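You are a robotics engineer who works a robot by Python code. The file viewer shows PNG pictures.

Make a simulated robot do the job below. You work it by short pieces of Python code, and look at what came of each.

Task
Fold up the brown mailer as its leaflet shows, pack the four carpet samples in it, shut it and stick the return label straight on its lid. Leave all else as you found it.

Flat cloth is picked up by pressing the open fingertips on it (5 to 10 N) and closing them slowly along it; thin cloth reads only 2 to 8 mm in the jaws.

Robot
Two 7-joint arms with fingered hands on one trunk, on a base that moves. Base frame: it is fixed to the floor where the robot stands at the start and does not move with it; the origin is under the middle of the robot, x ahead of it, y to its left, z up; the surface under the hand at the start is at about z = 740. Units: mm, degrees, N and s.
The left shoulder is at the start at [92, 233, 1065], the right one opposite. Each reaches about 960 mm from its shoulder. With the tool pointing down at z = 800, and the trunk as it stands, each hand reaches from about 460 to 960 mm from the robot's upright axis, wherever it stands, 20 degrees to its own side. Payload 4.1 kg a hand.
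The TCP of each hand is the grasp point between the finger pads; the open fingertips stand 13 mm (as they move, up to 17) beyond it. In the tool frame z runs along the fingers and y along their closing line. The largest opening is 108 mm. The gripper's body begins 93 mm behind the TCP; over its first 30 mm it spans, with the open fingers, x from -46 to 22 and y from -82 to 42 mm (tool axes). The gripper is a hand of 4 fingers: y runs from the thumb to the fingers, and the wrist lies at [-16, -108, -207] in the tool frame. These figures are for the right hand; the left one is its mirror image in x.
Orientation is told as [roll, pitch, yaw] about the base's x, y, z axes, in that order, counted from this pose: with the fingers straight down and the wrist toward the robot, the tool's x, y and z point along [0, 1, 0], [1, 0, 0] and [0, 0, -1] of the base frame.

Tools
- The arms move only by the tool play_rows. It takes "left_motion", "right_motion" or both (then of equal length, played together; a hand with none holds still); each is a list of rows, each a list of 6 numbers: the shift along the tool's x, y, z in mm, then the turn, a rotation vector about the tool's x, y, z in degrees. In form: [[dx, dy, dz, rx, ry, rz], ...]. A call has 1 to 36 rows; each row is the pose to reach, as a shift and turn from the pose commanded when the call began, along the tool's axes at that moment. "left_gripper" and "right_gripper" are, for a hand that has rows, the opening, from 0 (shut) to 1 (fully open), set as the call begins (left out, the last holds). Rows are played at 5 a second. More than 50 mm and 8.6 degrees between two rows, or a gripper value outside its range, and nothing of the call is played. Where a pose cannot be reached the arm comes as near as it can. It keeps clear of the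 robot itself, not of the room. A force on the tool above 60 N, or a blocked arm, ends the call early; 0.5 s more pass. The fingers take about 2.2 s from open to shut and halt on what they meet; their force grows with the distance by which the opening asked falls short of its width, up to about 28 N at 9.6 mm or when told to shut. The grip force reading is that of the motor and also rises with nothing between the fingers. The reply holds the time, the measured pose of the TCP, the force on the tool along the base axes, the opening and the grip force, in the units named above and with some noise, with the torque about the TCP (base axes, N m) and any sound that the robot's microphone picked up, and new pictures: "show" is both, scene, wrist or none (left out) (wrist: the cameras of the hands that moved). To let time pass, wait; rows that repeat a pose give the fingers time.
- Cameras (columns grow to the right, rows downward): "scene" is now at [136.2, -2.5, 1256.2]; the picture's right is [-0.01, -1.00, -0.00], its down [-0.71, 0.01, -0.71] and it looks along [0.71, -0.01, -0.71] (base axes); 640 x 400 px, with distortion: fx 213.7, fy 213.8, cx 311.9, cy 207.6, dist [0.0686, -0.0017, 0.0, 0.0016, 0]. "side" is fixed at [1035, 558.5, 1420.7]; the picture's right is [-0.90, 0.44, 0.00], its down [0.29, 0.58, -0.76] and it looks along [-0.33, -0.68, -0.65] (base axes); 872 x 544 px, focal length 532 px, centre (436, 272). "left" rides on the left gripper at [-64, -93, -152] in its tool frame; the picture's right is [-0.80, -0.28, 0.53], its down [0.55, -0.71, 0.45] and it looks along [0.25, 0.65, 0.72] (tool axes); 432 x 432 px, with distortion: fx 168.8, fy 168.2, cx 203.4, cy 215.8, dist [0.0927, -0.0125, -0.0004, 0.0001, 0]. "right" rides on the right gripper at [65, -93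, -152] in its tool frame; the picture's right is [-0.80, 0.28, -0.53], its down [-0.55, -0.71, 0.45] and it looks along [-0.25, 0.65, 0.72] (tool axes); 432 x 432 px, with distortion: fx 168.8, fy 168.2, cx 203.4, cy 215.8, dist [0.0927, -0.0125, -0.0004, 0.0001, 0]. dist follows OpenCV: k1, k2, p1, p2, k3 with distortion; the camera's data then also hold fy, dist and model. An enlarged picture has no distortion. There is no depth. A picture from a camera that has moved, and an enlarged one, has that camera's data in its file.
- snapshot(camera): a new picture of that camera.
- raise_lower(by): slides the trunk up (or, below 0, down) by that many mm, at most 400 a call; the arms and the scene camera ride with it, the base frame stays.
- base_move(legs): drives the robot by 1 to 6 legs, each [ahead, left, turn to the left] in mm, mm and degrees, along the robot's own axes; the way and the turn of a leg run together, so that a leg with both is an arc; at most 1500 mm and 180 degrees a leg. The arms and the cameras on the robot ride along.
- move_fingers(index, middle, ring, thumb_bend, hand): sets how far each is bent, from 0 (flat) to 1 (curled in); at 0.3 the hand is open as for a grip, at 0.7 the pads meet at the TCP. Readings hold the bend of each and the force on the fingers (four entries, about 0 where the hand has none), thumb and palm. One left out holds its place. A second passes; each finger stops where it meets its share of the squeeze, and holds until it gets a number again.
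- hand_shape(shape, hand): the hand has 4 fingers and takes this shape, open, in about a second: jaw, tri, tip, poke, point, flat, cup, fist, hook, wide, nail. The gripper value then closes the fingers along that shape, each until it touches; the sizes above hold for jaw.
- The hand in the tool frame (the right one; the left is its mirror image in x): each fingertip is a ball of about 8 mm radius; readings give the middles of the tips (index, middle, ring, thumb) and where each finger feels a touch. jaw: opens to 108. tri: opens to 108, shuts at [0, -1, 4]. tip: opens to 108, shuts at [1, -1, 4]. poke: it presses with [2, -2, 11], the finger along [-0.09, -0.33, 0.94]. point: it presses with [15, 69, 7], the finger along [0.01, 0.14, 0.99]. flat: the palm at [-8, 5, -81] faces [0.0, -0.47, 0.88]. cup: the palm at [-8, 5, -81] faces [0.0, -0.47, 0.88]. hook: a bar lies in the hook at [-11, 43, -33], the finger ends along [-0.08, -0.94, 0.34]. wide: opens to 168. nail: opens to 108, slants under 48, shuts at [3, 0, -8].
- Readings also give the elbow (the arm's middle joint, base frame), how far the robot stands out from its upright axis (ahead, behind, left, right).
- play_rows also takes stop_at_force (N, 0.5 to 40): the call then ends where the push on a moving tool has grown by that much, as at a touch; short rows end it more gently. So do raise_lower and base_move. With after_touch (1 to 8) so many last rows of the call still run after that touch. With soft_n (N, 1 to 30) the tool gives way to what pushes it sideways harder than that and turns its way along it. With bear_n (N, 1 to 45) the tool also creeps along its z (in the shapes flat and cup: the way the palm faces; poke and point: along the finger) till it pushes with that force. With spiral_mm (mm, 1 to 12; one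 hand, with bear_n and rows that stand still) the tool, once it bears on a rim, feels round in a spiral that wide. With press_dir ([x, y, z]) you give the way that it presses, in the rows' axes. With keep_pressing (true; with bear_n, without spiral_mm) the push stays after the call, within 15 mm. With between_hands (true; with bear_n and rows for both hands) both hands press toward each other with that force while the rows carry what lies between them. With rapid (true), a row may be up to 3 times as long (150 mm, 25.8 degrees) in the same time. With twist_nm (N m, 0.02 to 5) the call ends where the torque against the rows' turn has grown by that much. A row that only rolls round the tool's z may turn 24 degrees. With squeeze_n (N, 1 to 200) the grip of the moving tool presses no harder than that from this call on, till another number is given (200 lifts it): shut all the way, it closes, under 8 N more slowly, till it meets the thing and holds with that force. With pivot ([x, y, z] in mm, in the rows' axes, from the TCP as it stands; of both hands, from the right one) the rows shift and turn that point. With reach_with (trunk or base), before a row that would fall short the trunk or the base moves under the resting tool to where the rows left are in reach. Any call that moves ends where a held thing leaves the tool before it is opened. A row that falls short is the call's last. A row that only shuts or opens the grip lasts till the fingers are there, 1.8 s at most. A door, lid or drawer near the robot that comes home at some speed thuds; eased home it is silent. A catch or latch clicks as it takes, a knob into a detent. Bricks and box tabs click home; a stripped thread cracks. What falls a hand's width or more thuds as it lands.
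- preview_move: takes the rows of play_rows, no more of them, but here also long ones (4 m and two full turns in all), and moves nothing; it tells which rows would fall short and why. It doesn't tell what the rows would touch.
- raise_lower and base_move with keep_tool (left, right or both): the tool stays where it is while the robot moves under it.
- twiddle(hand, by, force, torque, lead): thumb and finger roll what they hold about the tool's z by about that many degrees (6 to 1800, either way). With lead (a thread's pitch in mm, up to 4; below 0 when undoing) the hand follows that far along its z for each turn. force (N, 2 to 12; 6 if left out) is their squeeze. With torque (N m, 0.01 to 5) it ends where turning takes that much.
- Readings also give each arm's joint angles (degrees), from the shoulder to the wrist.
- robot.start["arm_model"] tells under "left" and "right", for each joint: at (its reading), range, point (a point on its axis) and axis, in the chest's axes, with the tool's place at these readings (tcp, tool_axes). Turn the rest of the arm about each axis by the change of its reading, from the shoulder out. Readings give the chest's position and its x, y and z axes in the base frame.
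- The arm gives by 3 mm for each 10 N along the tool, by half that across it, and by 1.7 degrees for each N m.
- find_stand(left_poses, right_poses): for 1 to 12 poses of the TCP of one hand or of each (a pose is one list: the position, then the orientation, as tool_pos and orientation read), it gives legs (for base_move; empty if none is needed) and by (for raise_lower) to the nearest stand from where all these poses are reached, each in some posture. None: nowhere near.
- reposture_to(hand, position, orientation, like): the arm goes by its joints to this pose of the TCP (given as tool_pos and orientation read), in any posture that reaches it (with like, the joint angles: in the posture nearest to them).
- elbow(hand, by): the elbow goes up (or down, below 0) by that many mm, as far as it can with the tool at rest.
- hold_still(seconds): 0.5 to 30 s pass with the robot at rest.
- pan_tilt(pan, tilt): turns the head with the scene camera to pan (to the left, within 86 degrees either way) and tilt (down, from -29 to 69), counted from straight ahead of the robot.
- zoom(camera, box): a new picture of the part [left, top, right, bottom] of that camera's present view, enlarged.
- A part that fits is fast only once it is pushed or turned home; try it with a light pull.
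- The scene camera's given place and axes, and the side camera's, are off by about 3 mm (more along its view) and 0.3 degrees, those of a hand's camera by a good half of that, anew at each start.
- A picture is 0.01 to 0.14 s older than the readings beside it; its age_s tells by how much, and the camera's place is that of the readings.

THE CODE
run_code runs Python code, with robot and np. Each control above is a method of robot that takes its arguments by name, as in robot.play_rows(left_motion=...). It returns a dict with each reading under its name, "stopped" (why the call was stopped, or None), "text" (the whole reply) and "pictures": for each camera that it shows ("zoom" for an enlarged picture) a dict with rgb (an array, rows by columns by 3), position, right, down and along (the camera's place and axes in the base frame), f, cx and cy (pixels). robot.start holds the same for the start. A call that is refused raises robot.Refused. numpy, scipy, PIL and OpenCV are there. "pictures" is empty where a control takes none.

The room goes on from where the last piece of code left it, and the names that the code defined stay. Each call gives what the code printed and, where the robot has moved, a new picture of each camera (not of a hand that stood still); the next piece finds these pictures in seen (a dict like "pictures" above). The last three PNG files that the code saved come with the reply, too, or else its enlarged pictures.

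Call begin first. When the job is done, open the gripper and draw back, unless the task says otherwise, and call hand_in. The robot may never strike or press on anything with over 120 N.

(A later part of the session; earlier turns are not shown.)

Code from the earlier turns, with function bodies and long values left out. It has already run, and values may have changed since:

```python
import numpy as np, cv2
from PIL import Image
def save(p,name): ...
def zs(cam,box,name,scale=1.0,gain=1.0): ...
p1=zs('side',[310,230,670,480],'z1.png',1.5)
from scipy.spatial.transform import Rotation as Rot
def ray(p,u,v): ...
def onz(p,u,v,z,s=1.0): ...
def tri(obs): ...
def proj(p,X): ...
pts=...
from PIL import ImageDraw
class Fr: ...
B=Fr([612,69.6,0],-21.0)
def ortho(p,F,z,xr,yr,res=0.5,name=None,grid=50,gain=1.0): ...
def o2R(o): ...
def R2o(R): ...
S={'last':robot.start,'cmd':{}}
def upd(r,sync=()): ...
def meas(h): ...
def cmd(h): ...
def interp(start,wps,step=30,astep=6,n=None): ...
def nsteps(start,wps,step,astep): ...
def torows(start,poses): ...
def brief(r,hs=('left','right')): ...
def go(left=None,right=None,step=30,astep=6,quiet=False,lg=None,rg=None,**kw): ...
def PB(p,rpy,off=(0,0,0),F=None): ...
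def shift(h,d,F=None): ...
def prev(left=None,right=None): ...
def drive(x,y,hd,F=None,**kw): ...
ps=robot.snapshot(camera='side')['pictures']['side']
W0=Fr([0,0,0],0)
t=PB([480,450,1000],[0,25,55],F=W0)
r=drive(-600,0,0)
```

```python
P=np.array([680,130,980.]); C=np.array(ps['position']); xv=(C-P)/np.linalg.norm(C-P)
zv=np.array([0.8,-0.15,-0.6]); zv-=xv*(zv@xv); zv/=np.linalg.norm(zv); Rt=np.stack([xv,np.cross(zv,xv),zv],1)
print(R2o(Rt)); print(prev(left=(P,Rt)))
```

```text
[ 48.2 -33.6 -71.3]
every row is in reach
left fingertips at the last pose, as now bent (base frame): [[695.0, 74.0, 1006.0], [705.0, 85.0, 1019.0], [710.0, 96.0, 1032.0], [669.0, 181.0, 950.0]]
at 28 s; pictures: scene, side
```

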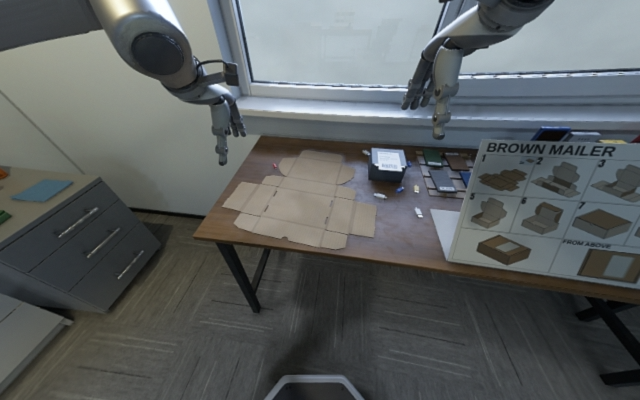

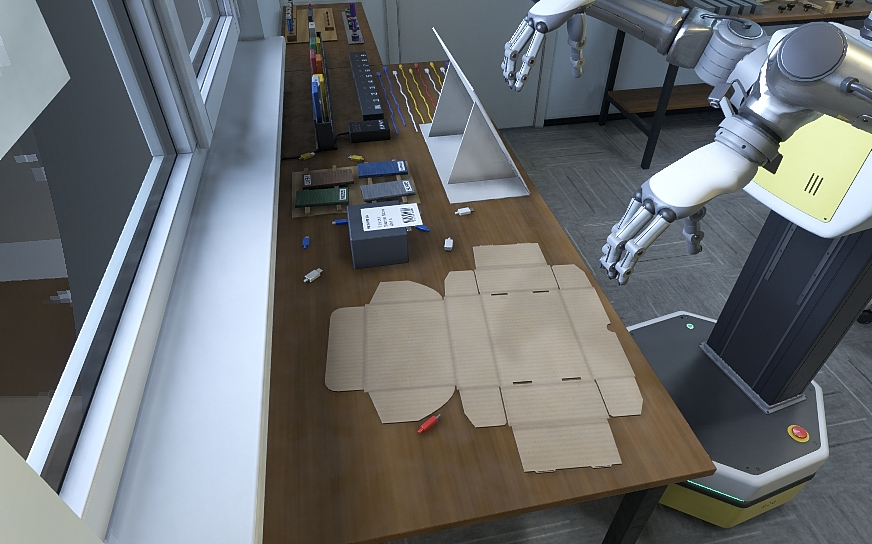

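```python
go(left=PB([560,330,1020],[0,0,-10],F=W0))
P=np.array([680,0,980.]); xv=(C-P)/np.linalg.norm(C-P)
zv=np.array([0.5,0.3,-0.78]); zv-=xv*(zv@xv); zv/=np.linalg.norm(zv); Rt=np.stack([xv,np.cross(zv,xv),zv],1)
print(R2o(Rt)); t=prev(right=(P,Rt)); print(t)
def zoom_at(cam,X,half,):
    base=robot.snapshot(camera=cam)['pictures'][cam]
    uv=proj(base,X)[0]; d=(np.array(X)-base['position'])@np.array(base['along']); h=half*base['f']/d
    H,Wd=base['rgb'].shape[:2]; w=h*Wd/H
    box=[max(0,uv[0]-w),max(0,uv[1]-h),min(Wd,uv[0]+w),min(H,uv[1]+h)]
    return robot.zoom(camera=cam,box=[int(round(b)) for b in box])['pictures']['zoom']
def planeview(p,O,a,b,ar,br,res=0.25,grid=20,gain=1):
    # a to the right, b downward
    As=np.arange(ar[0],ar[1],res);Bs=np.arange(br[0],br[1],res)
    A_,B_=np.meshgrid(As,Bs)
    P=np.array(O)+A_.reshape(-1,1)*a+B_.reshape(-1,1)*b
    uv=proj(p,P).astype(np.float32)
    im=cv2.remap(p['rgb'],uv[:,0].reshape(A_.shape),uv[:,1].reshape(A_.shape),cv2.INTER_CUBIC)
    im=Image.fromarray(np.clip(im*float(gain),0,255).astype(np.uint8)); d=ImageDraw.Draw(im,'RGBA')
    for x in np.arange(np.ceil(ar[0]/grid)*grid,ar[1],grid):
        c=(x-ar[0])/res; d.line([(c,0),(c,im.height)],fill=(0,255,255,70)); d.text((c+2,2),str(int(x)),fill=(255,255,0,255))
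    for y in np.arange(np.ceil(br[0]/grid)*grid,br[1],grid):
        c=(y-br[0])/res; d.line([(0,c),(im.width,c)],fill=(0,255,255,70)); d.text((2,c),str(int(y)),fill=(255,255,0,255))
    return im
def handview(h='right',half=120,res=0.4,ar=(-120,130),br=(-170,40),x0=5):
    p,R=meas(h); z=zoom_at('side',p+R@np.array([0,np.mean(ar),np.mean(br)]),half)
    return planeview(z,p+R[:,0]*x0,R[:,1],R[:,2],ar,br,res)
def mont(ims,name,cols=2):
    w=max(i.width for i in ims);h=max(i.height for i in ims)
    M=Image.new('RGB',(w*cols,h*int(np.ceil(len(ims)/cols))))
    for k,i in enumerate(ims):M.paste(i,((k%cols)*w,(k//cols)*h))
    M.save(name)
if t.startswith('every'):
    go(right=(P,Rt))
    ims=[]
    for sh in ['jaw','poke','point','flat','hook','nail']:
        r=upd(robot.hand_shape(shape=sh,hand='right')); print(sh,r['right_fingertips'],r['right_bend'],r['right_width'])
        ims.append(handview(half=150))
    mont(ims[:4],'a.png');mont(ims[4:],'b.png')
```

```text
left B [-144.3  222.9 1017. ] rpyB [ 0.  -0.2 10.9] F [-0.7 -0.9 -0.6] w 107.8 ff [0.1, 0.1, 0.1, 0.0, 0.0, 0.0] q [  84   88  -58  110  -93   75 -139]
  >> None ["left joints allow a turn about the tool's z of: [20.0, -330.0]", 'stops so far: 3']
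[ 34.7 -12.9 -41.2]
every row is in reach
right fingertips at the last pose, as now bent (base frame): [[731.0, -33.0, 995.0], [723.0, -47.0, 985.0], [713.0, -60.0, 978.0], [633.0, 34.0, 961.0]]
right B [ 88.2 -40.2 980.9] rpyB [ 34.7 -12.8 -19.9] F [ 1.4 -0.6  1.7] w 107.6 ff [0.0, 0.1, 0.0, 0.0, 0.0, 0.0] q [  81   41  -52  102 -146   92  -70]
  >> None ["right joints allow a turn about the tool's z of: [300.0, -80.0]", 'stops so far: 3']
jaw [[9.5, 61.5, 3.4], [-10.3, 62.0, 3.7], [-28.2, 61.4, 0.1], [-7.2, -61.4, 2.4]] [0.3, 0.3, 0.3, 0.3] 107.6
poke [[0.9, 7.6, 4.8], [-9.0, -4.3, -46.1], [-26.8, -7.2, -55.9], [7.3, 0.2, -41.9]] [0.67, 0.9, 0.93, 1.0] 0.0
point [[15.1, 68.4, 0.4], [-11.6, -8.0, -56.7], [-27.1, -10.7, -62.1], [10.3, 36.4, -29.4]] [0.27, 0.96, 0.96, 0.96] 0.0
flat [[13.1, 102.6, -25.1], [-12.7, 112.6, -17.9], [-35.1, 101.5, -20.4], [13.7, 52.6, -29.4]] [0.0, 0.02, 0.03, 0.74] 0.0
hook [[9.1, 51.5, -12.7], [-11.2, 41.7, -10.1], [-31.1, 37.3, -13.2], [11.8, 46.0, -22.1]] [0.42, 0.5, 0.53, 0.3] 40.2
nail [[-0.1, 61.1, 3.0], [-10.7, -2.1, -47.0], [-26.8, -7.5, -55.3], [-7.0, -58.0, 3.3]] [0.31, 0.9, 0.93, 0.2] 103.2
at 39 s; pictures: scene, right, left, side, a.png, b.png
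```

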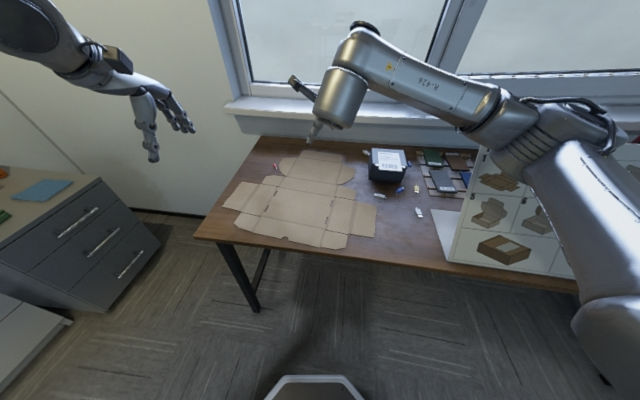

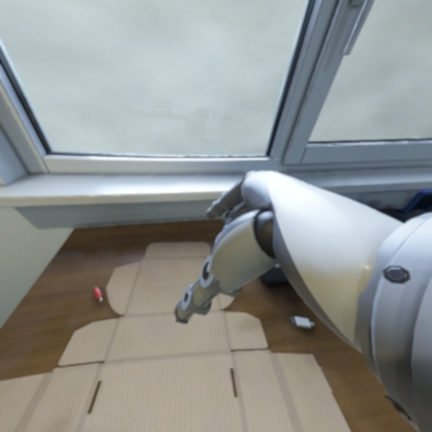

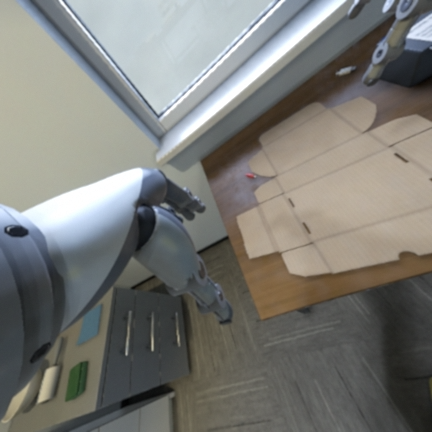

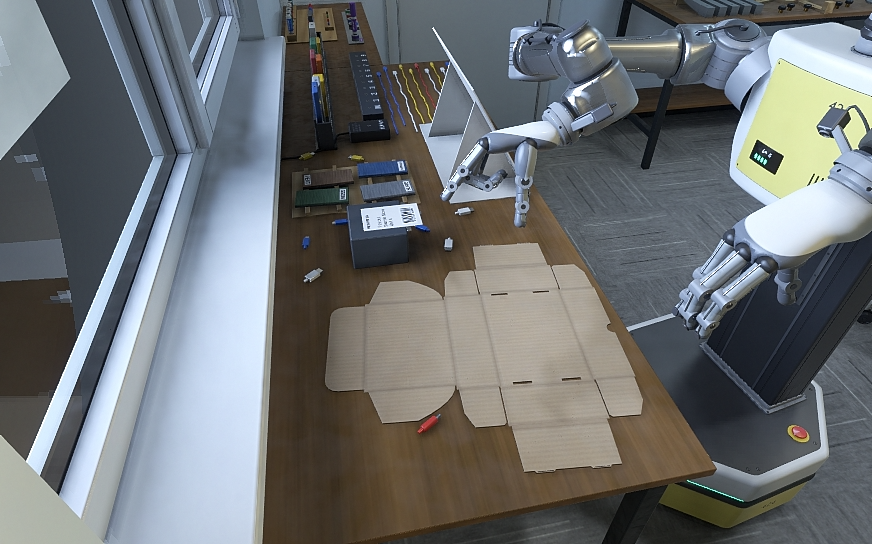

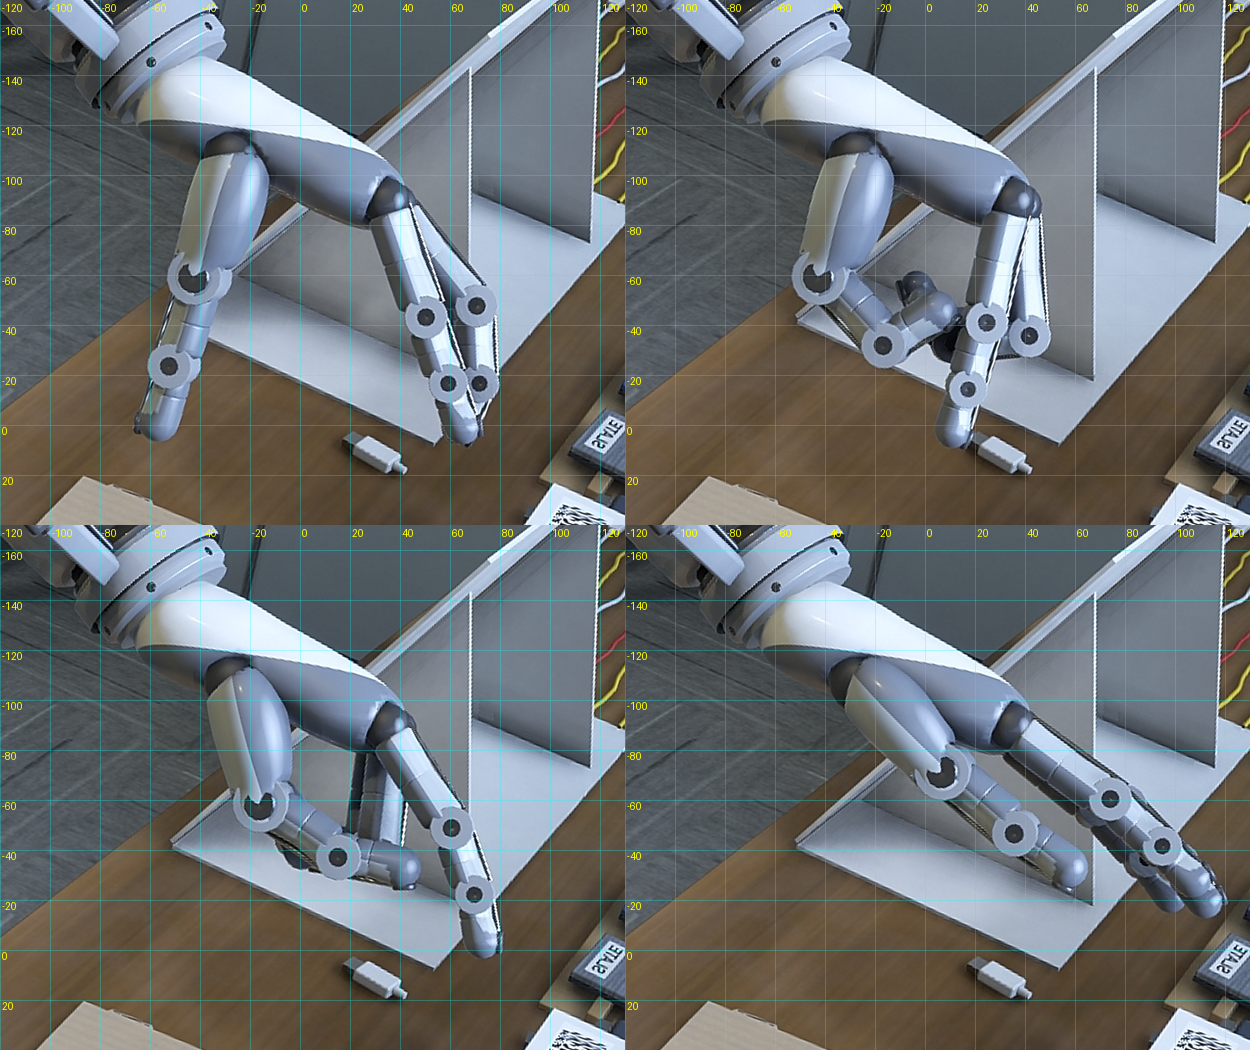

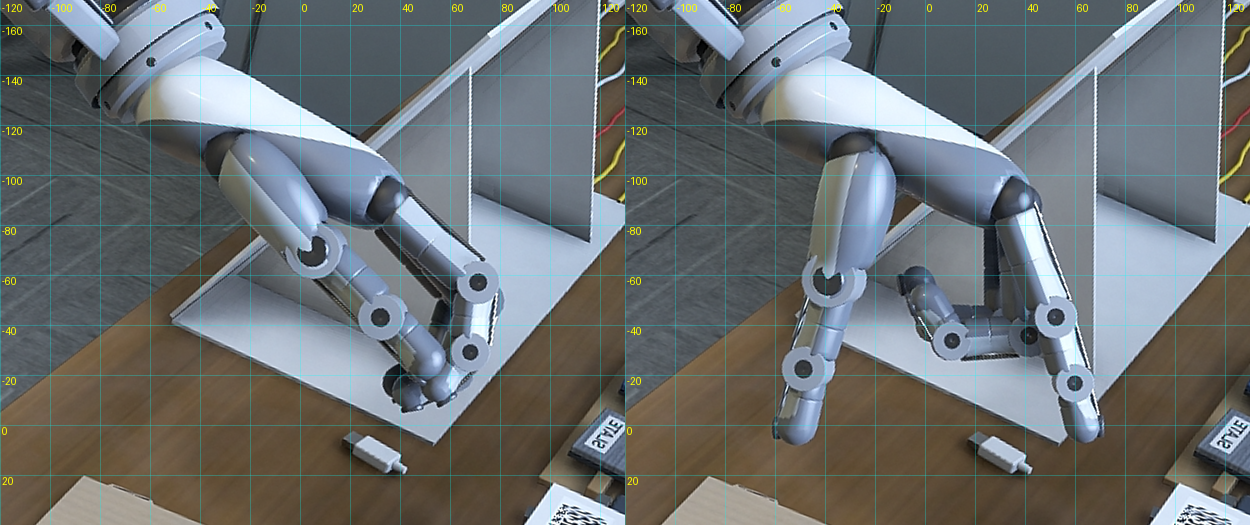

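```python
def grip(h,g,n=3,**kw):
    r=upd(robot.play_rows(**{h+'_motion':[[0]*6]*n,h+'_gripper':float(g)},**kw)); return r
ims=[]
for g in (0.43,0.3,0.15,0.0):
    r=grip('right',g,8); print(g,r['right_fingertips'],r['right_bend'],r['right_width'])
    ims.append(handview(half=60,res=0.2,ar=(-60,70),br=(-80,25),x0=0))
mont(ims,'a.png')
ims=[]
for sh,g in (('jaw',0.5),('jaw',0.0),('tip',0.0),('wide',1)):
    upd(robot.hand_shape(shape=sh,hand='right'))
    r=grip('right',g,12); print(sh,g,r['right_fingertips'],r['right_bend'],r['right_width'])
    ims.append(handview(half=150))
mont(ims,'b.png')
```

```text
0.43 [[-0.2, 30.0, -8.6], [-9.7, -4.3, -50.4], [-27.2, -6.4, -59.6], [-1.3, -32.1, -8.7]] [0.59, 0.93, 0.95, 0.31] 47.8
0.3 [[1.0, 24.4, -8.3], [-9.7, -4.3, -50.4], [-27.2, -6.4, -59.6], [0.8, -25.6, -8.6]] [0.66, 0.93, 0.95, 0.3] 32.4
0.15 [[2.6, 15.6, -8.3], [-9.3, -4.4, -50.6], [-27.0, -8.2, -60.3], [1.6, -17.4, -8.4]] [0.71, 0.93, 0.95, 0.29] 16.2
0.0 [[2.4, 5.5, -8.0], [-8.5, -2.8, -62.5], [-27.1, -4.4, -70.7], [2.6, -2.8, -9.7]] [0.74, 1.0, 1.0, 0.79] 0.0
jaw 0.5 [[8.6, 34.0, 4.3], [-11.0, 34.1, 4.5], [-26.2, 35.4, 0.0], [-2.5, -35.1, 2.9]] [0.5, 0.5, 0.5, 0.5] 53.8
jaw 0.0 [[7.9, 52.0, 6.5], [-10.4, 0.9, 3.1], [-27.0, 16.9, 0.7], [2.6, 0.4, 1.4]] [0.34, 0.72, 0.63, 0.74] 23.3
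tip 0.0 [[1.8, 3.0, 4.0], [-9.6, -2.1, -63.1], [-26.8, -4.4, -70.8], [0.7, -6.1, 2.6]] [0.7, 1.0, 1.0, 0.72] 0.0
wide 1 [[7.9, 91.3, -18.8], [-10.6, 90.1, -18.3], [-28.1, 91.7, -23.6], [-9.9, -89.9, -16.2]] [0.12, 0.14, 0.1, 0.0] 168.0
at 75 s; pictures: scene, right, side, a.png, b.png
```

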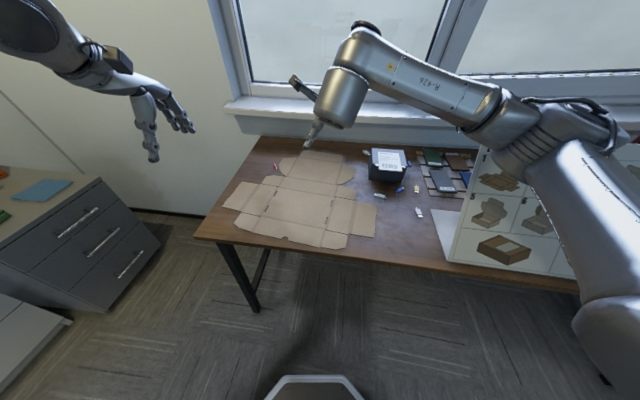

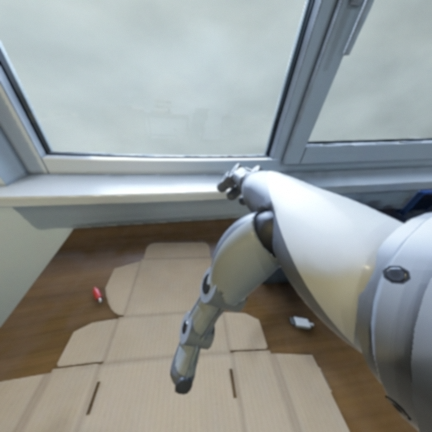

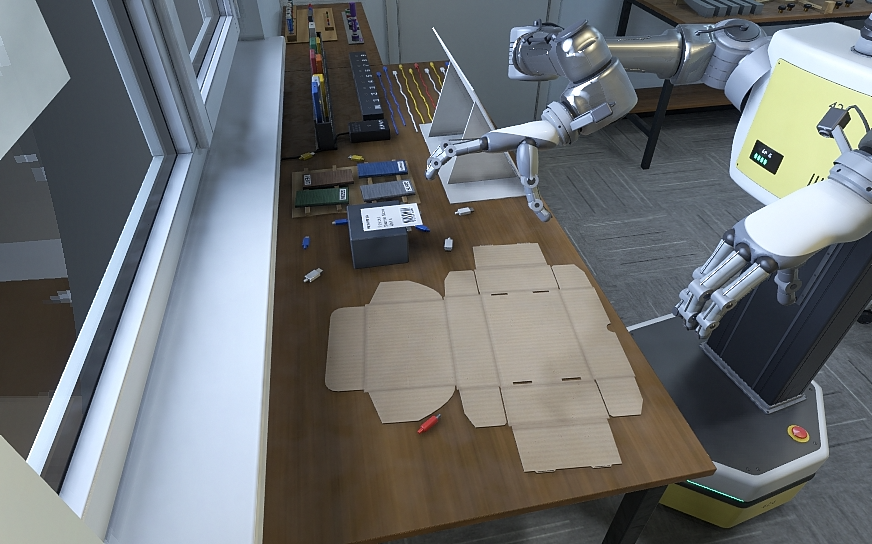

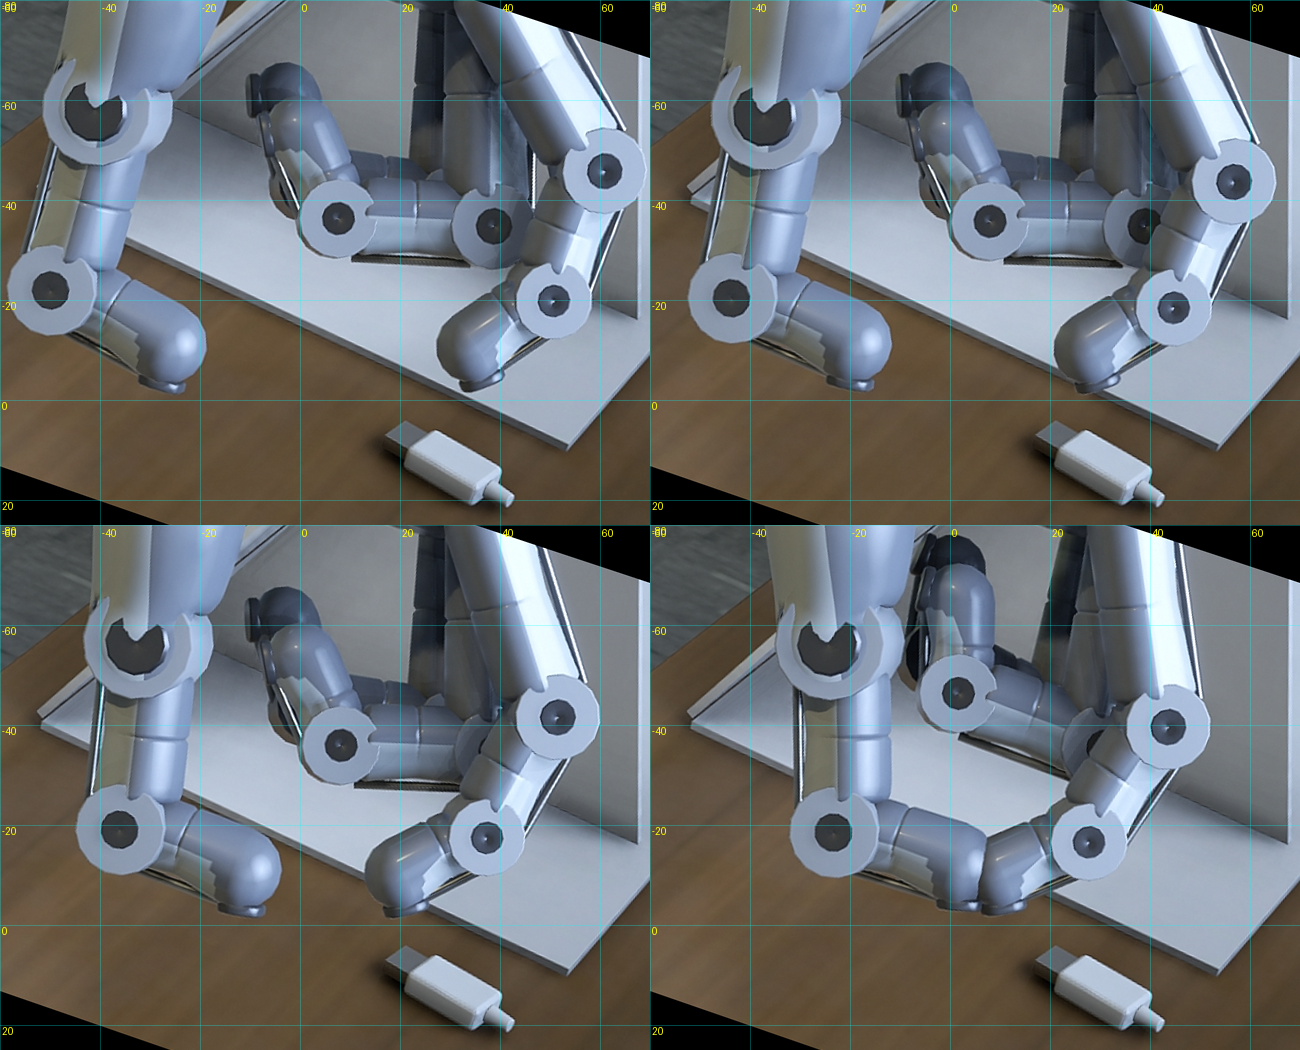

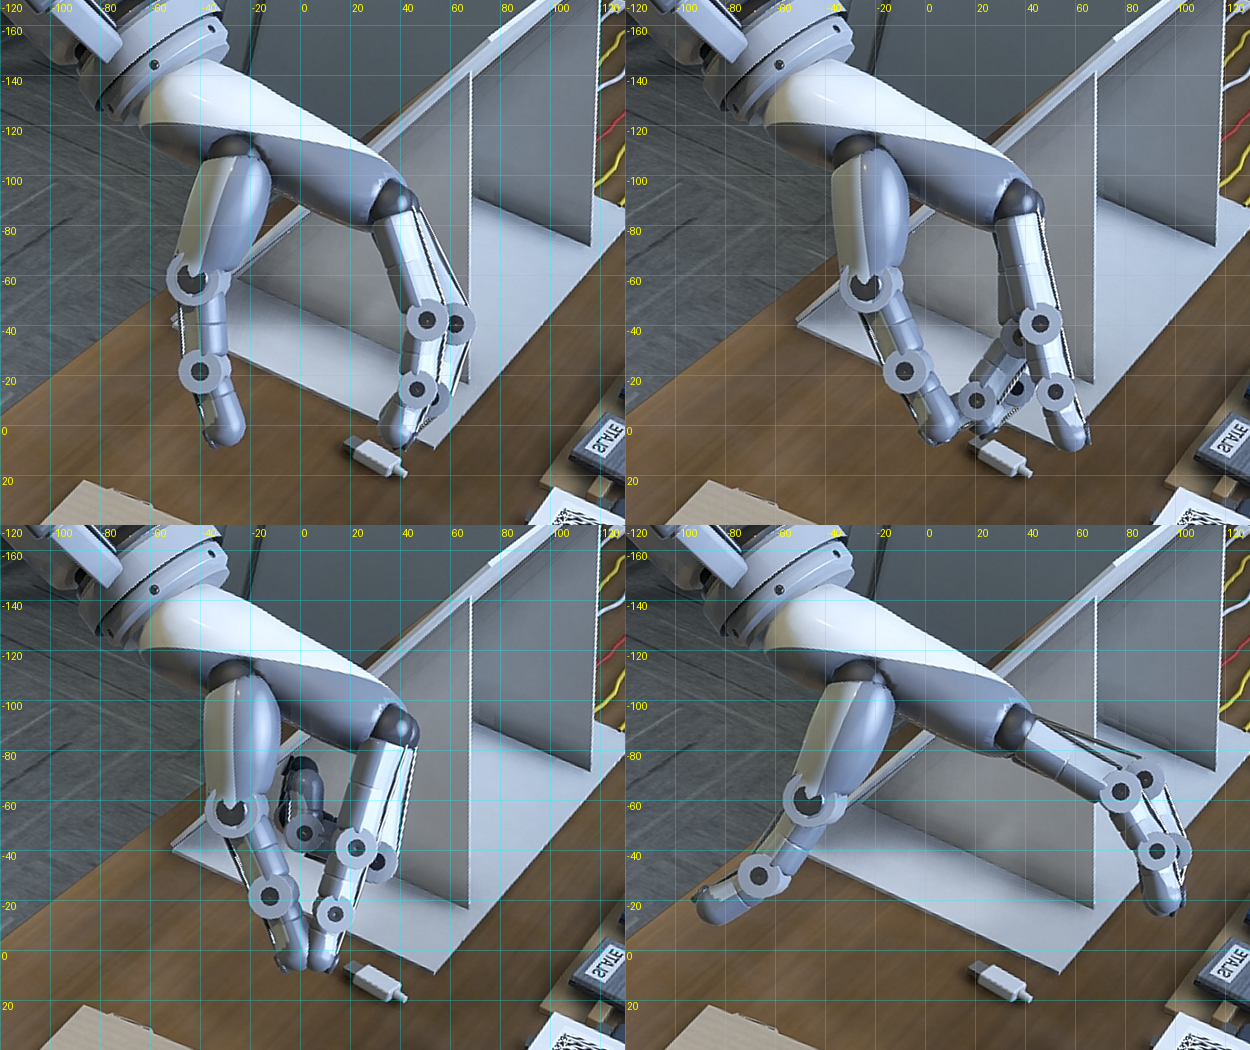

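```python
upd(robot.hand_shape(shape='poke',hand='right')); upd(robot.hand_shape(shape='poke',hand='left'))
def tips(h,F=None):
    F=F or B
    p,R=meas(h); return F.l(p+np.array(S['last'][h+'_fingertips'])@R.T)
def tipoff(h,i=0): return np.array(S['last'][h+'_fingertips'][i],float)
def touch(h,d,f=2.0,step=2.0,**kw):
    r=go(**{h:shift(h,d)},step=step,stop_at_force=f,quiet=True,**kw); return r
import sys
def brief(r,hs=('left','right')):
    for h in hs:
        p=np.array(r[h+'_tool_pos']);R=o2R(r[h+'_orientation'])
        print(h,'B',B.l(p),'rpyB',R2o(B.R.T@R),'F',np.array(r[h+'_force'])@B.R,'w',r[h+'_width'],'ff',r[h+'_finger forces'],'q',np.round(r[h+'_joint angles']).astype(int))
    ex=[l for l in r['text'].split('\n') if not l.startswith(('left_','right_','time','trunk','robot x','stands','chest','head','stops so','left joints allow','right joints allow'))]
    if ex: print('  >>',ex)
print(tipoff('right'),tipoff('left'))
go(right=PB([-30,-40,790],[0,0,35],tipoff('right')))
r=touch('right',[0,0,-45]); print(tips('right')[0])
r=upd(robot.hold_still(seconds=0.6)); brief(r,['right']); print(tips('right')[0]); print(r['text'])
```

```text
[ 3.1 -0.5  2.7] [-1.1  6.9  5. ]
right B [-28.2 -44.3 792. ] rpyB [-0.1  0.  35.1] F [ 0.1  0.6 -0.3] w 0.0 ff [0.1, 0.0, 0.1, 0.1, 0.0, 0.0] q [  77   40  -68  102 -126   72 -119]
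right B [-25.6 -41.1 756.1] rpyB [ 0.1  0.  35.1] F [ 0.4 -0.2  0.1] w 0.0 ff [0.3, 0.0, 0.0, 0.0, 0.0, 0.1] q [  75   39  -70  101 -130   70 -118]
  >> ["stopped in row 22 (right hand): the force on the tool changed by as much as was asked; the commanded pose now lies on the row's line, as far along as the tool got"]
[-27.8 -38.8 753.4]
right B [-28.7 -42.3 755.1] rpyB [ 0.   0.  35.1] F [-0.3 -0.7  0.5] w 0.0 ff [0.0, 0.0, 0.0, 0.0, 0.0, 0.0] q [  75   39  -70  101 -130   70 -118]
[-30.8 -40.  752.4]
time: 85.9
left_tool_pos: [558.1, 329.6, 1017.3]
left_orientation: [0.1, -0.1, -10.0]
left_force: [-0.6, -0.1, 1.2]
left_mean force: [-0.05, 0.21, -0.15]
left_wrist_torque: [-0.01, -0.03, -0.02]
left_width: 0.0
left_finger_force: 0.1
left_shape: poke
left_bend: [0.71, 0.93, 0.95, 1.0]
left_finger forces: [0.0, 0.1, 0.1, 0.1, 0.0, 0.0]
left_fingertips: [[-3.2, 0.4, 3.5], [10.3, -4.2, -51.0], [27.0, -8.3, -59.5], [-5.3, -3.8, -43.6]]
left_joint angles: [85.0, 88.0, -59.0, 109.9, -92.9, 74.8, -139.2]
left_elbow: [265.4, 632.8, 1164.7]
right_tool_pos: [570.1, 40.4, 755.1]
right_orientation: [0.0, 0.0, 14.1]
right_force: [-0.5, -0.6, 0.5]
right_mean force: [-0.09, 0.04, -0.03]
right_wrist_torque: [-0.01, 0.0, 0.0]
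right_width: 0.0
right_finger_force: 0.1
right_shape: poke
right_bend: [0.71, 0.93, 0.95, 1.0]
right_finger forces: [0.0, 0.0, 0.0, 0.0, 0.0, 0.0]
right_fingertips: [[3.1, -0.5, 2.7], [-9.6, -3.7, -50.5], [-26.3, -7.8, -59.5], [6.1, -2.8, -43.8]]
right_joint angles: [74.6, 39.0, -69.9, 101.1, -129.7, 69.9, -118.0]
right_elbow: [375.2, -323.8, 1004.8]
trunk travel left (down, up): [-545.0, 395.0]
robot x, y, heading: [-34.1, 88.8, -5.6]
stands out: [658.0, 289.0, 647.0, 431.0]
chest position: [-28.5, 91.1, 1038.7]
chest axes: [[0.9952, -0.098, -0.0045], [0.098, 0.9952, -0.0015], [0.0046, 0.0011, 1.0]]
head pan, tilt: [-0.1, 45.0]
stops so far: 3
at 86 s; pictures: scene, right, left, side
```

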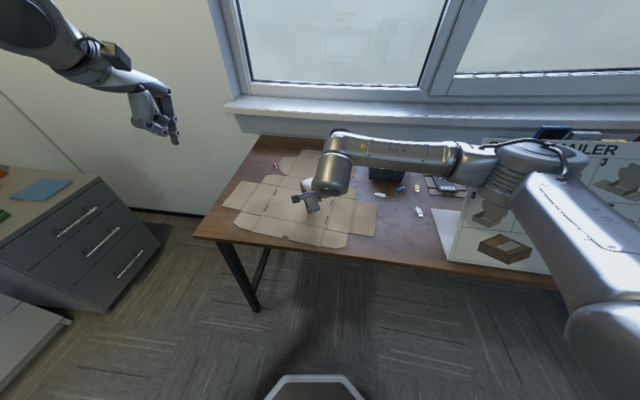

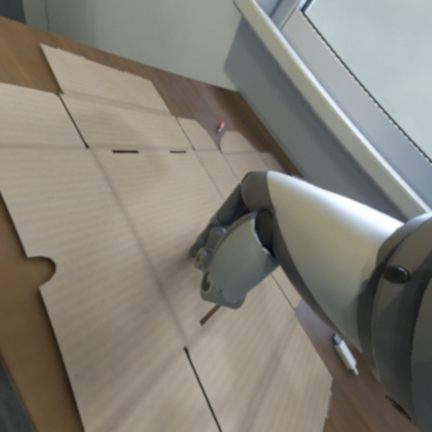

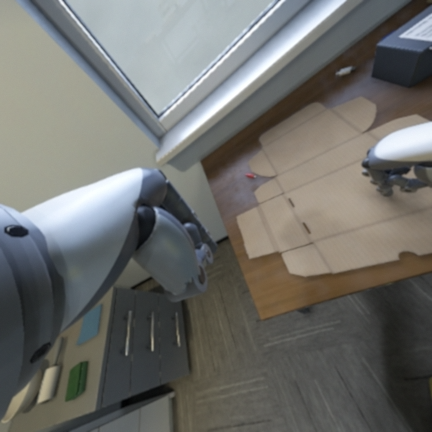

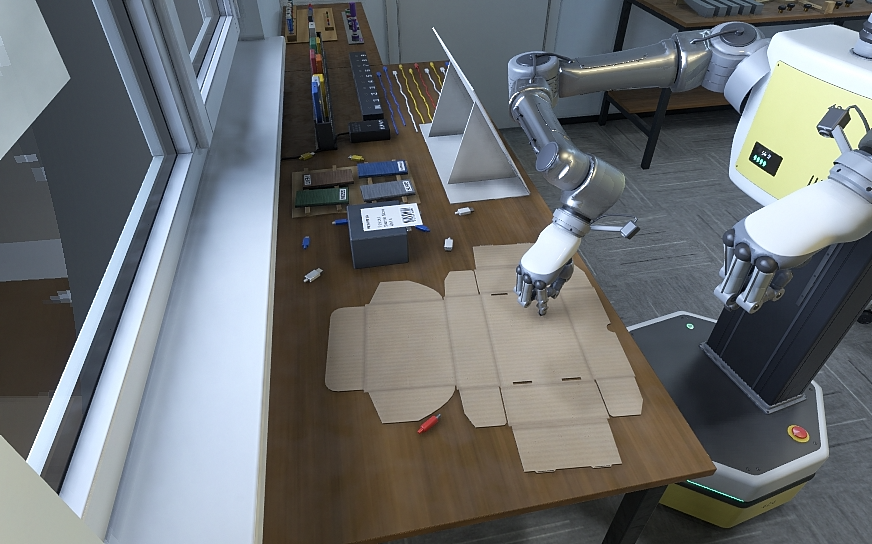

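```python
def leafclear(r=None):
    r=r or S['last']
    e=B.l(r['right_elbow']); p,R=meas('right'); w=B.l(p+R@np.array([-16,-108,-207]))
    a=np.array([-97,-438,745.]); b=np.array([55,-412,1005.]); d=np.array([0.09,-1,0])*420
    G=np.array([a+(b-a)*s+d*t for s in np.linspace(0,1,12) for t in np.linspace(0,1,14)])
    L=np.array([e+(w-e)*t for t in np.linspace(0,1,10)])
    return round(float(np.min(np.linalg.norm(G[:,None]-L[None],axis=2))))
print(leafclear())
go(right=shift('right',[0,0,20]))
r=upd(robot.raise_lower(by=140),('left','right')); brief(r); print(r['right_elbow'],leafclear())
def press(h,n=3,rows=6,keep=False,**kw):
    a={h+'_motion':[[0]*6]*rows}
    if keep: a['keep_pressing']=True
    r=upd(robot.play_rows(**a,bear_n=n,**kw),(h,)); return r
def probe(h,x,y,yaw,z0=762):
    go(**{h:[PB([x,y,z0+15],[0,0,yaw],tipoff(h)),PB([x,y,z0],[0,0,yaw],tipoff(h))]},quiet=True)
    r=press(h,3,14); t=tips(h)[0]; print(h,t,r.get(h+'_mean force'),r[h+'_finger forces'],r[h+'_fingertips'][0],leafclear())
    go(**{h:shift(h,[0,0,20])},quiet=True); return t
for x,y in [(0,0),(0,-140),(-110,-215),(110,-205)]: probe('right',x,y,35,758)
```

```text
117
right B [-27.6 -41.7 776.1] rpyB [ 0.  0. 35.] F [-0.6  0.2 -0.4] w 0.0 ff [0.0, 0.0, 0.0, 0.0, 0.1, 0.0] q [  76   40  -69  102 -128   71 -118]
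left B [-142.1  223.  1156.5] rpyB [ 0.1 -0.1 10.9] F [0.9 1.1 1. ] w 0.0 ff [0.0, 0.1, 0.0, 0.0, 0.0, 0.0] q [  85   88  -58  110  -93   75 -139]
right B [-27.  -42.8 914.5] rpyB [ 0.  0. 35.] F [-0.2 -0.6 -0.1] w 0.0 ff [0.1, 0.1, 0.0, 0.0, 0.0, 0.1] q [  76   40  -69  102 -127   71 -118]
[376.3, -322.9, 1154.4] 200
right [ -0.4  -2.2 753.1] [-0.14, 0.08, 2.09] [4.1, 0.0, 0.0, 0.1, 0.0, 0.0] [2.0, 0.9, 3.1] 166
right [   0.8 -140.2  752.1] [0.4, 0.4, 2.06] [2.4, 0.1, 0.1, 0.0, 0.0, 0.0] [1.8, 1.3, 2.8] 145
right [-112.  -218.4  747.9] [0.46, -0.08, 1.11] [2.9, 0.1, 0.1, 0.0, 0.1, 0.1] [2.0, 0.6, 4.2] 198
right [ 110.3 -209.1  749.4] [0.02, 0.04, 1.48] [2.9, 0.0, 0.1, 0.0, 0.0, 0.0] [1.8, 0.0, 2.7] 74
at 111 s; pictures: scene, right, left, side
```

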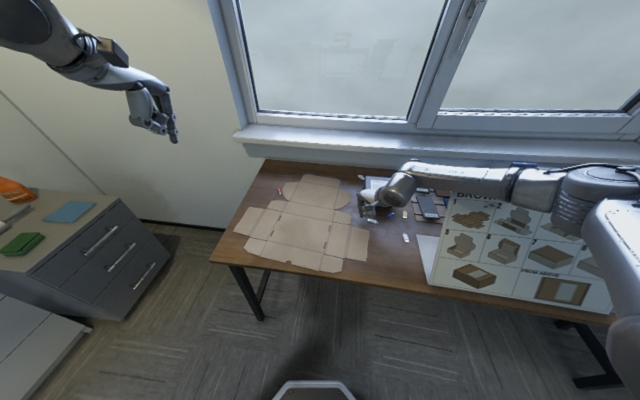

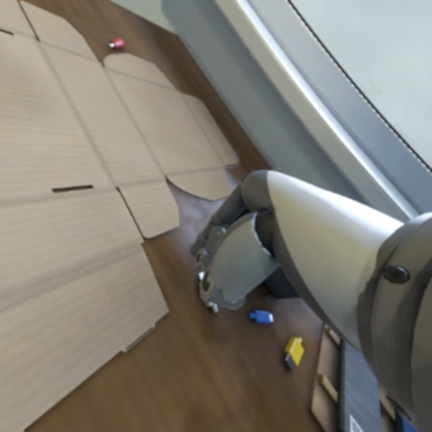

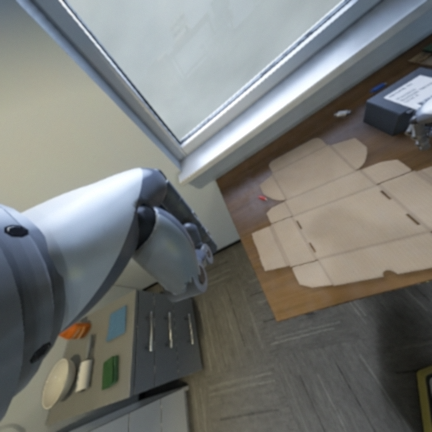

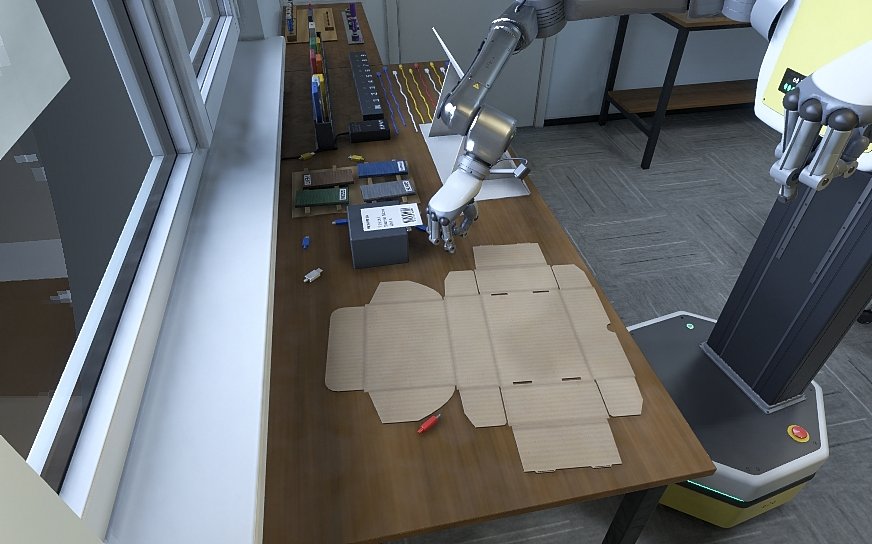

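```python
go(right=shift('right',[-60,40,60]),quiet=True)
cal=[];ims=[]
for x,y,z in [(-100,-120,765),(150,-40,765),(120,110,765),(-100,110,765),(0,0,880),(150,0,920)]:
    go(right=PB([x,y,z],[0,0,45],tipoff('right')),quiet=True); upd(robot.hold_still(seconds=1.0))
    T=B.w(tips('right')[0]); zz=zoom_at('side',T,45); cal.append((T,zz))
    d=T-np.array(zz['position']); d/=np.linalg.norm(d); a=np.cross(d,[0,0,1.]); a/=np.linalg.norm(a); b=np.cross(d,a)
    ims.append(planeview(zz,T,a,b,(-20,20),(-25,15),0.1,5)); print(B.l(T),leafclear())
mont(ims,'a.png',3)
```

```text
[-100.3 -122.3  761.7] 180
[151.1 -43.  762.2] 149
!! off right 70.3 0.4
[135.1  41.5 758.4] 207
[-99.2 110.3 768.9] 265
[  0.7  -0.9 882.2] 253
[150.3  -1.  919.4] 228
at 131 s; pictures: scene, right, side, a.png
```

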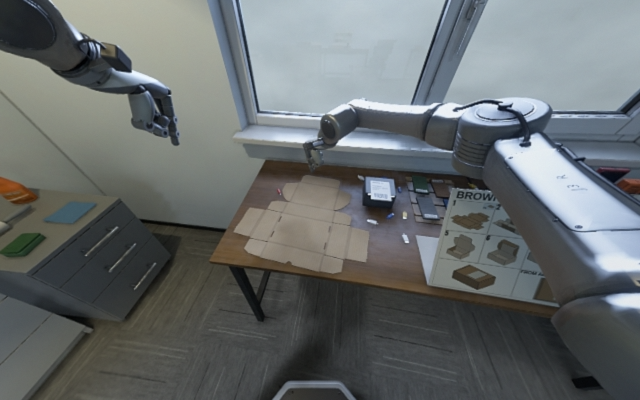

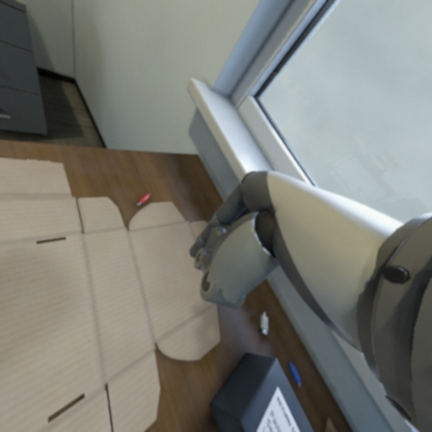

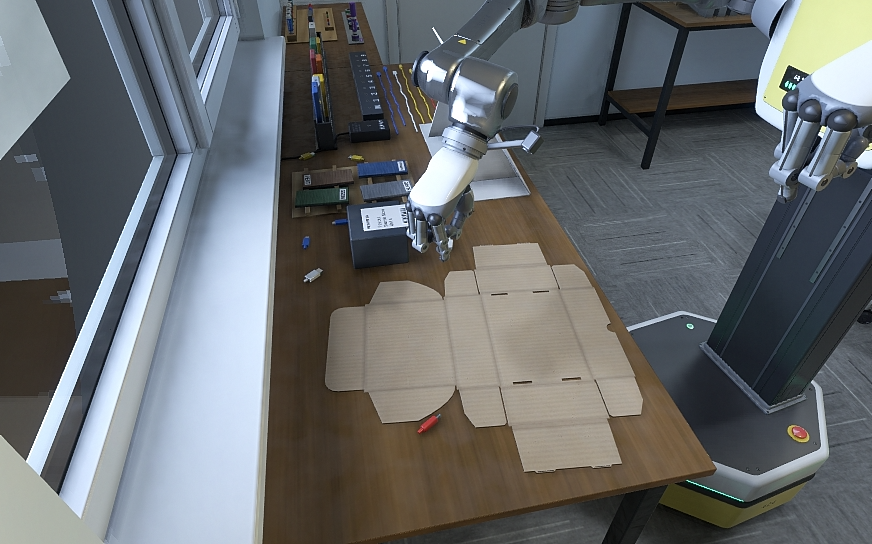

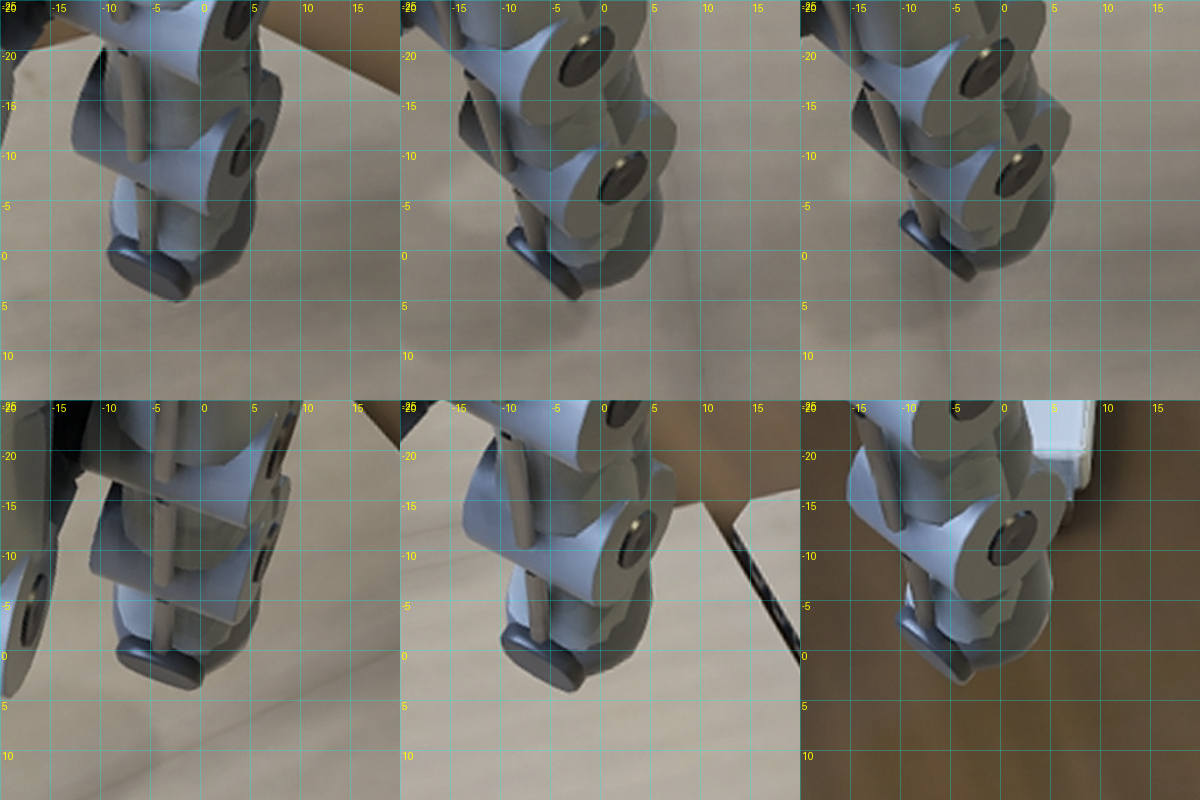

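```python
SIDEFIX=np.array([-0.46,3.1,-3.04])
def fix(p,cam):
    p=dict(p)
    if cam=='side': p['position']=np.array(p['position'])+SIDEFIX
    return p
def snap(cam): return fix(robot.snapshot(camera=cam)['pictures'][cam],cam)
def zoom_at(cam,X,half):
    base=snap(cam)
    uv=proj(base,X)[0]; d=(np.array(X)-base['position'])@np.array(base['along']); h=half*base['f']/d
    H,Wd=base['rgb'].shape[:2]; w=h*Wd/H
    box=[max(0,uv[0]-w),max(0,uv[1]-h),min(Wd,uv[0]+w),min(H,uv[1]+h)]
    return fix(robot.zoom(camera=cam,box=[int(round(b)) for b in box])['pictures']['zoom'],cam)
p1f=fix(p1,'side')
cs=np.array([onz(p1f,*pts[k][0],744.5,1.5) for k in ('base FL','base FR','base BL','base BR')])
print(cs.mean(0),np.degrees(np.arctan2(*((cs[2]+cs[3]-cs[0]-cs[1])[[1,0]]))))
B=Fr([cs.mean(0)[0],cs.mean(0)[1],0],-21.0); B0=B
AM=robot.start['arm_model']
def fk(h,q,r=None):
    r=r or S['last']; m=AM[h]; Rm=np.eye(3); t=np.zeros(3); P=[];A=[]
    for i in range(7):
        a=np.array(m['axis'][i]);a=a/np.linalg.norm(a);p=np.array(m['point'][i])
        P.append(Rm@p+t);A.append(Rm@a)
        Ri=Rot.from_rotvec(a*np.radians(q[i]-m['at'][i])).as_matrix()
        t=Rm@(p-Ri@p)+t; Rm=Rm@Ri
    Cx=np.array(r['chest axes']).T; c=np.array(r['chest position'])
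    return Cx@(Rm@np.array(m['tcp'])+t)+c, Cx@Rm@np.array(m['tool_axes']).T, np.array(P)@Cx.T+c, np.array(A)@Cx.T
for h in ('left','right'):
    p,R,Pj,A=fk(h,S['last'][h+'_joint angles']); print(p-meas(h)[0],np.degrees(Rot.from_matrix(R.T@meas(h)[1]).magnitude()),Pj[3],S['last'][h+'_elbow'])
print(S['last']['chest axes'])
```

```text
[611.   73.1 744.5] -20.955549739227326
[-3.1  2.   1.9] 0.2223267129076904 [ 267.6  636.7 1303.6] [265.6, 633.7, 1308.0]
[-2.1  1.4  5.6] 0.36990043512385856 [ 407.4 -251.1 1204.5] [407.8, -253.4, 1202.3]
[[0.9952, -0.098, -0.0049], [0.098, 0.9952, -0.0015], [0.005, 0.001, 1.0]]
at 131 s; pictures: none, as the robot has not moved
```

```python
def ik(h,p,R,q0,iters=40,r=None):
    q=np.array(q0,float); rg=np.array(AM[h]['range'])
    for it in range(iters):
        pp,RR,Pj,A=fk(h,q,r)
        e=np.r_[(p-pp)/300,Rot.from_matrix(R@RR.T).as_rotvec()]
        if np.linalg.norm(e)<2e-3: break
        J=np.vstack([np.cross(A,pp-Pj).T/300,A.T])
        w=np.ones(7)
        for _ in range(3):
            Jw=J*w; dq=w*(Jw.T@np.linalg.solve(Jw@Jw.T+1e-3*np.eye(6),e))
            qn=q+np.degrees(dq); hit=((qn<rg[:,0]+2)&(dq<0))|((qn>rg[:,1]-2)&(dq>0))
            if not (hit&(w>0)).any(): break
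            w[hit]=0
        q=np.clip(q+np.clip(np.degrees(dq),-10,10),rg[:,0]+2,rg[:,1]-2)
    return q,np.linalg.norm(e[:3])*300,np.degrees(np.linalg.norm(e[3:]))
a_=np.array([-97,-441,741.]); b_=np.array([55,-415,1001.]); d_=np.array([0.09,-1,0])*420
LEAF=B0.w(np.array([a_+(b_-a_)*s+d_*t for s in np.linspace(0,1,14) for t in np.linspace(0,1,18)]))
def armpts(h,q,r=None):
    p,R,Pj,A=fk(h,q,r); sg=1 if h=='right' else -1
    L=[Pj[2]+(Pj[3]-Pj[2])*t for t in np.linspace(0,1,5)]+[Pj[3]+(Pj[5]-Pj[3])*t for t in np.linspace(0,1,9)]+[Pj[5]+A[5]*40,Pj[5]-A[5]*40,Pj[6],p+R@np.array([65*sg,-93,-152]),p+R@np.array([-15*sg,-40,-130])]
    return np.array(L)
def leafclear(q=None):
    L=armpts('right',S['last']['right_joint angles'] if q is None else q)
    return round(float(np.min(np.linalg.norm(LEAF[:,None]-L[None],axis=2))))
def sim(h,wps,verbose=True):
    wps=[wps] if isinstance(wps,tuple) else wps
    q=np.array(S['last'][h+'_joint angles']); mc=999;me=0;ma=0
    for p,R in interp(cmd(h),wps,40,10):
        q,e,a=ik(h,p,R,q); me=max(me,e);ma=max(ma,a)
        if h=='right': mc=min(mc,leafclear(q))
    if verbose: print('sim',h,'q',np.round(q).astype(int),'err',round(me,1),round(ma,1),'leaf',mc)
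    return q,me,mc
def settle(h,fixit=True):
    tgt=cmd(h); upd(robot.hold_still(seconds=0.7),(h,))
    if fixit and np.linalg.norm(tgt[0]-cmd(h)[0])>0.8:
        go(**{h:tgt},quiet=True); upd(robot.hold_still(seconds=0.5))
go(right=PB([-150,-120,880],[0,0,15]),quiet=True)
upd(robot.hand_shape(shape='nail',hand='right')); grip('right',0.42,8); print(S['last']['right_fingertips'])
tl=PB([-20,35,775],[0,0,-60],tipoff('left')); tr=PB([-153,-40,770],[0,-4,0],tipoff('right',3))
sim('left',tl);sim('right',tr); print(prev(left=tl)); print(prev(right=tr))
```

```text
[[1.2, 30.4, -7.7], [-9.6, -3.7, -50.5], [-26.3, -7.8, -59.5], [-0.8, -31.7, -9.1]]
sim left q [  68   48  -86   97 -124   31 -166] err 57.7 18.3 leaf 999
sim right q [  82   17  -98   99 -138   88  -55] err 0.0 0.0 leaf 234
left hand would fall short: row 1 (row 1: joint 7 at its end (1 is at the shoulder); short by 205.0 mm and 34.0 degrees; another posture of the arm reaches the last pose; with reach_with the robot looks for a place from which the rows are in reach)
left fingertips at the last pose, as now bent (base frame): [[604.0, 112.0, 777.0], [616.0, 119.0, 831.0], [632.0, 126.0, 839.0], [600.0, 116.0, 824.0]]
every row is in reach
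right fingertips at the last pose, as now bent (base frame): [[512.0, 70.0, 776.0], [474.0, 74.0, 816.0], [463.0, 59.0, 825.0], [454.0, 90.0, 772.0]]
at 138 s; pictures: scene, right, side
```

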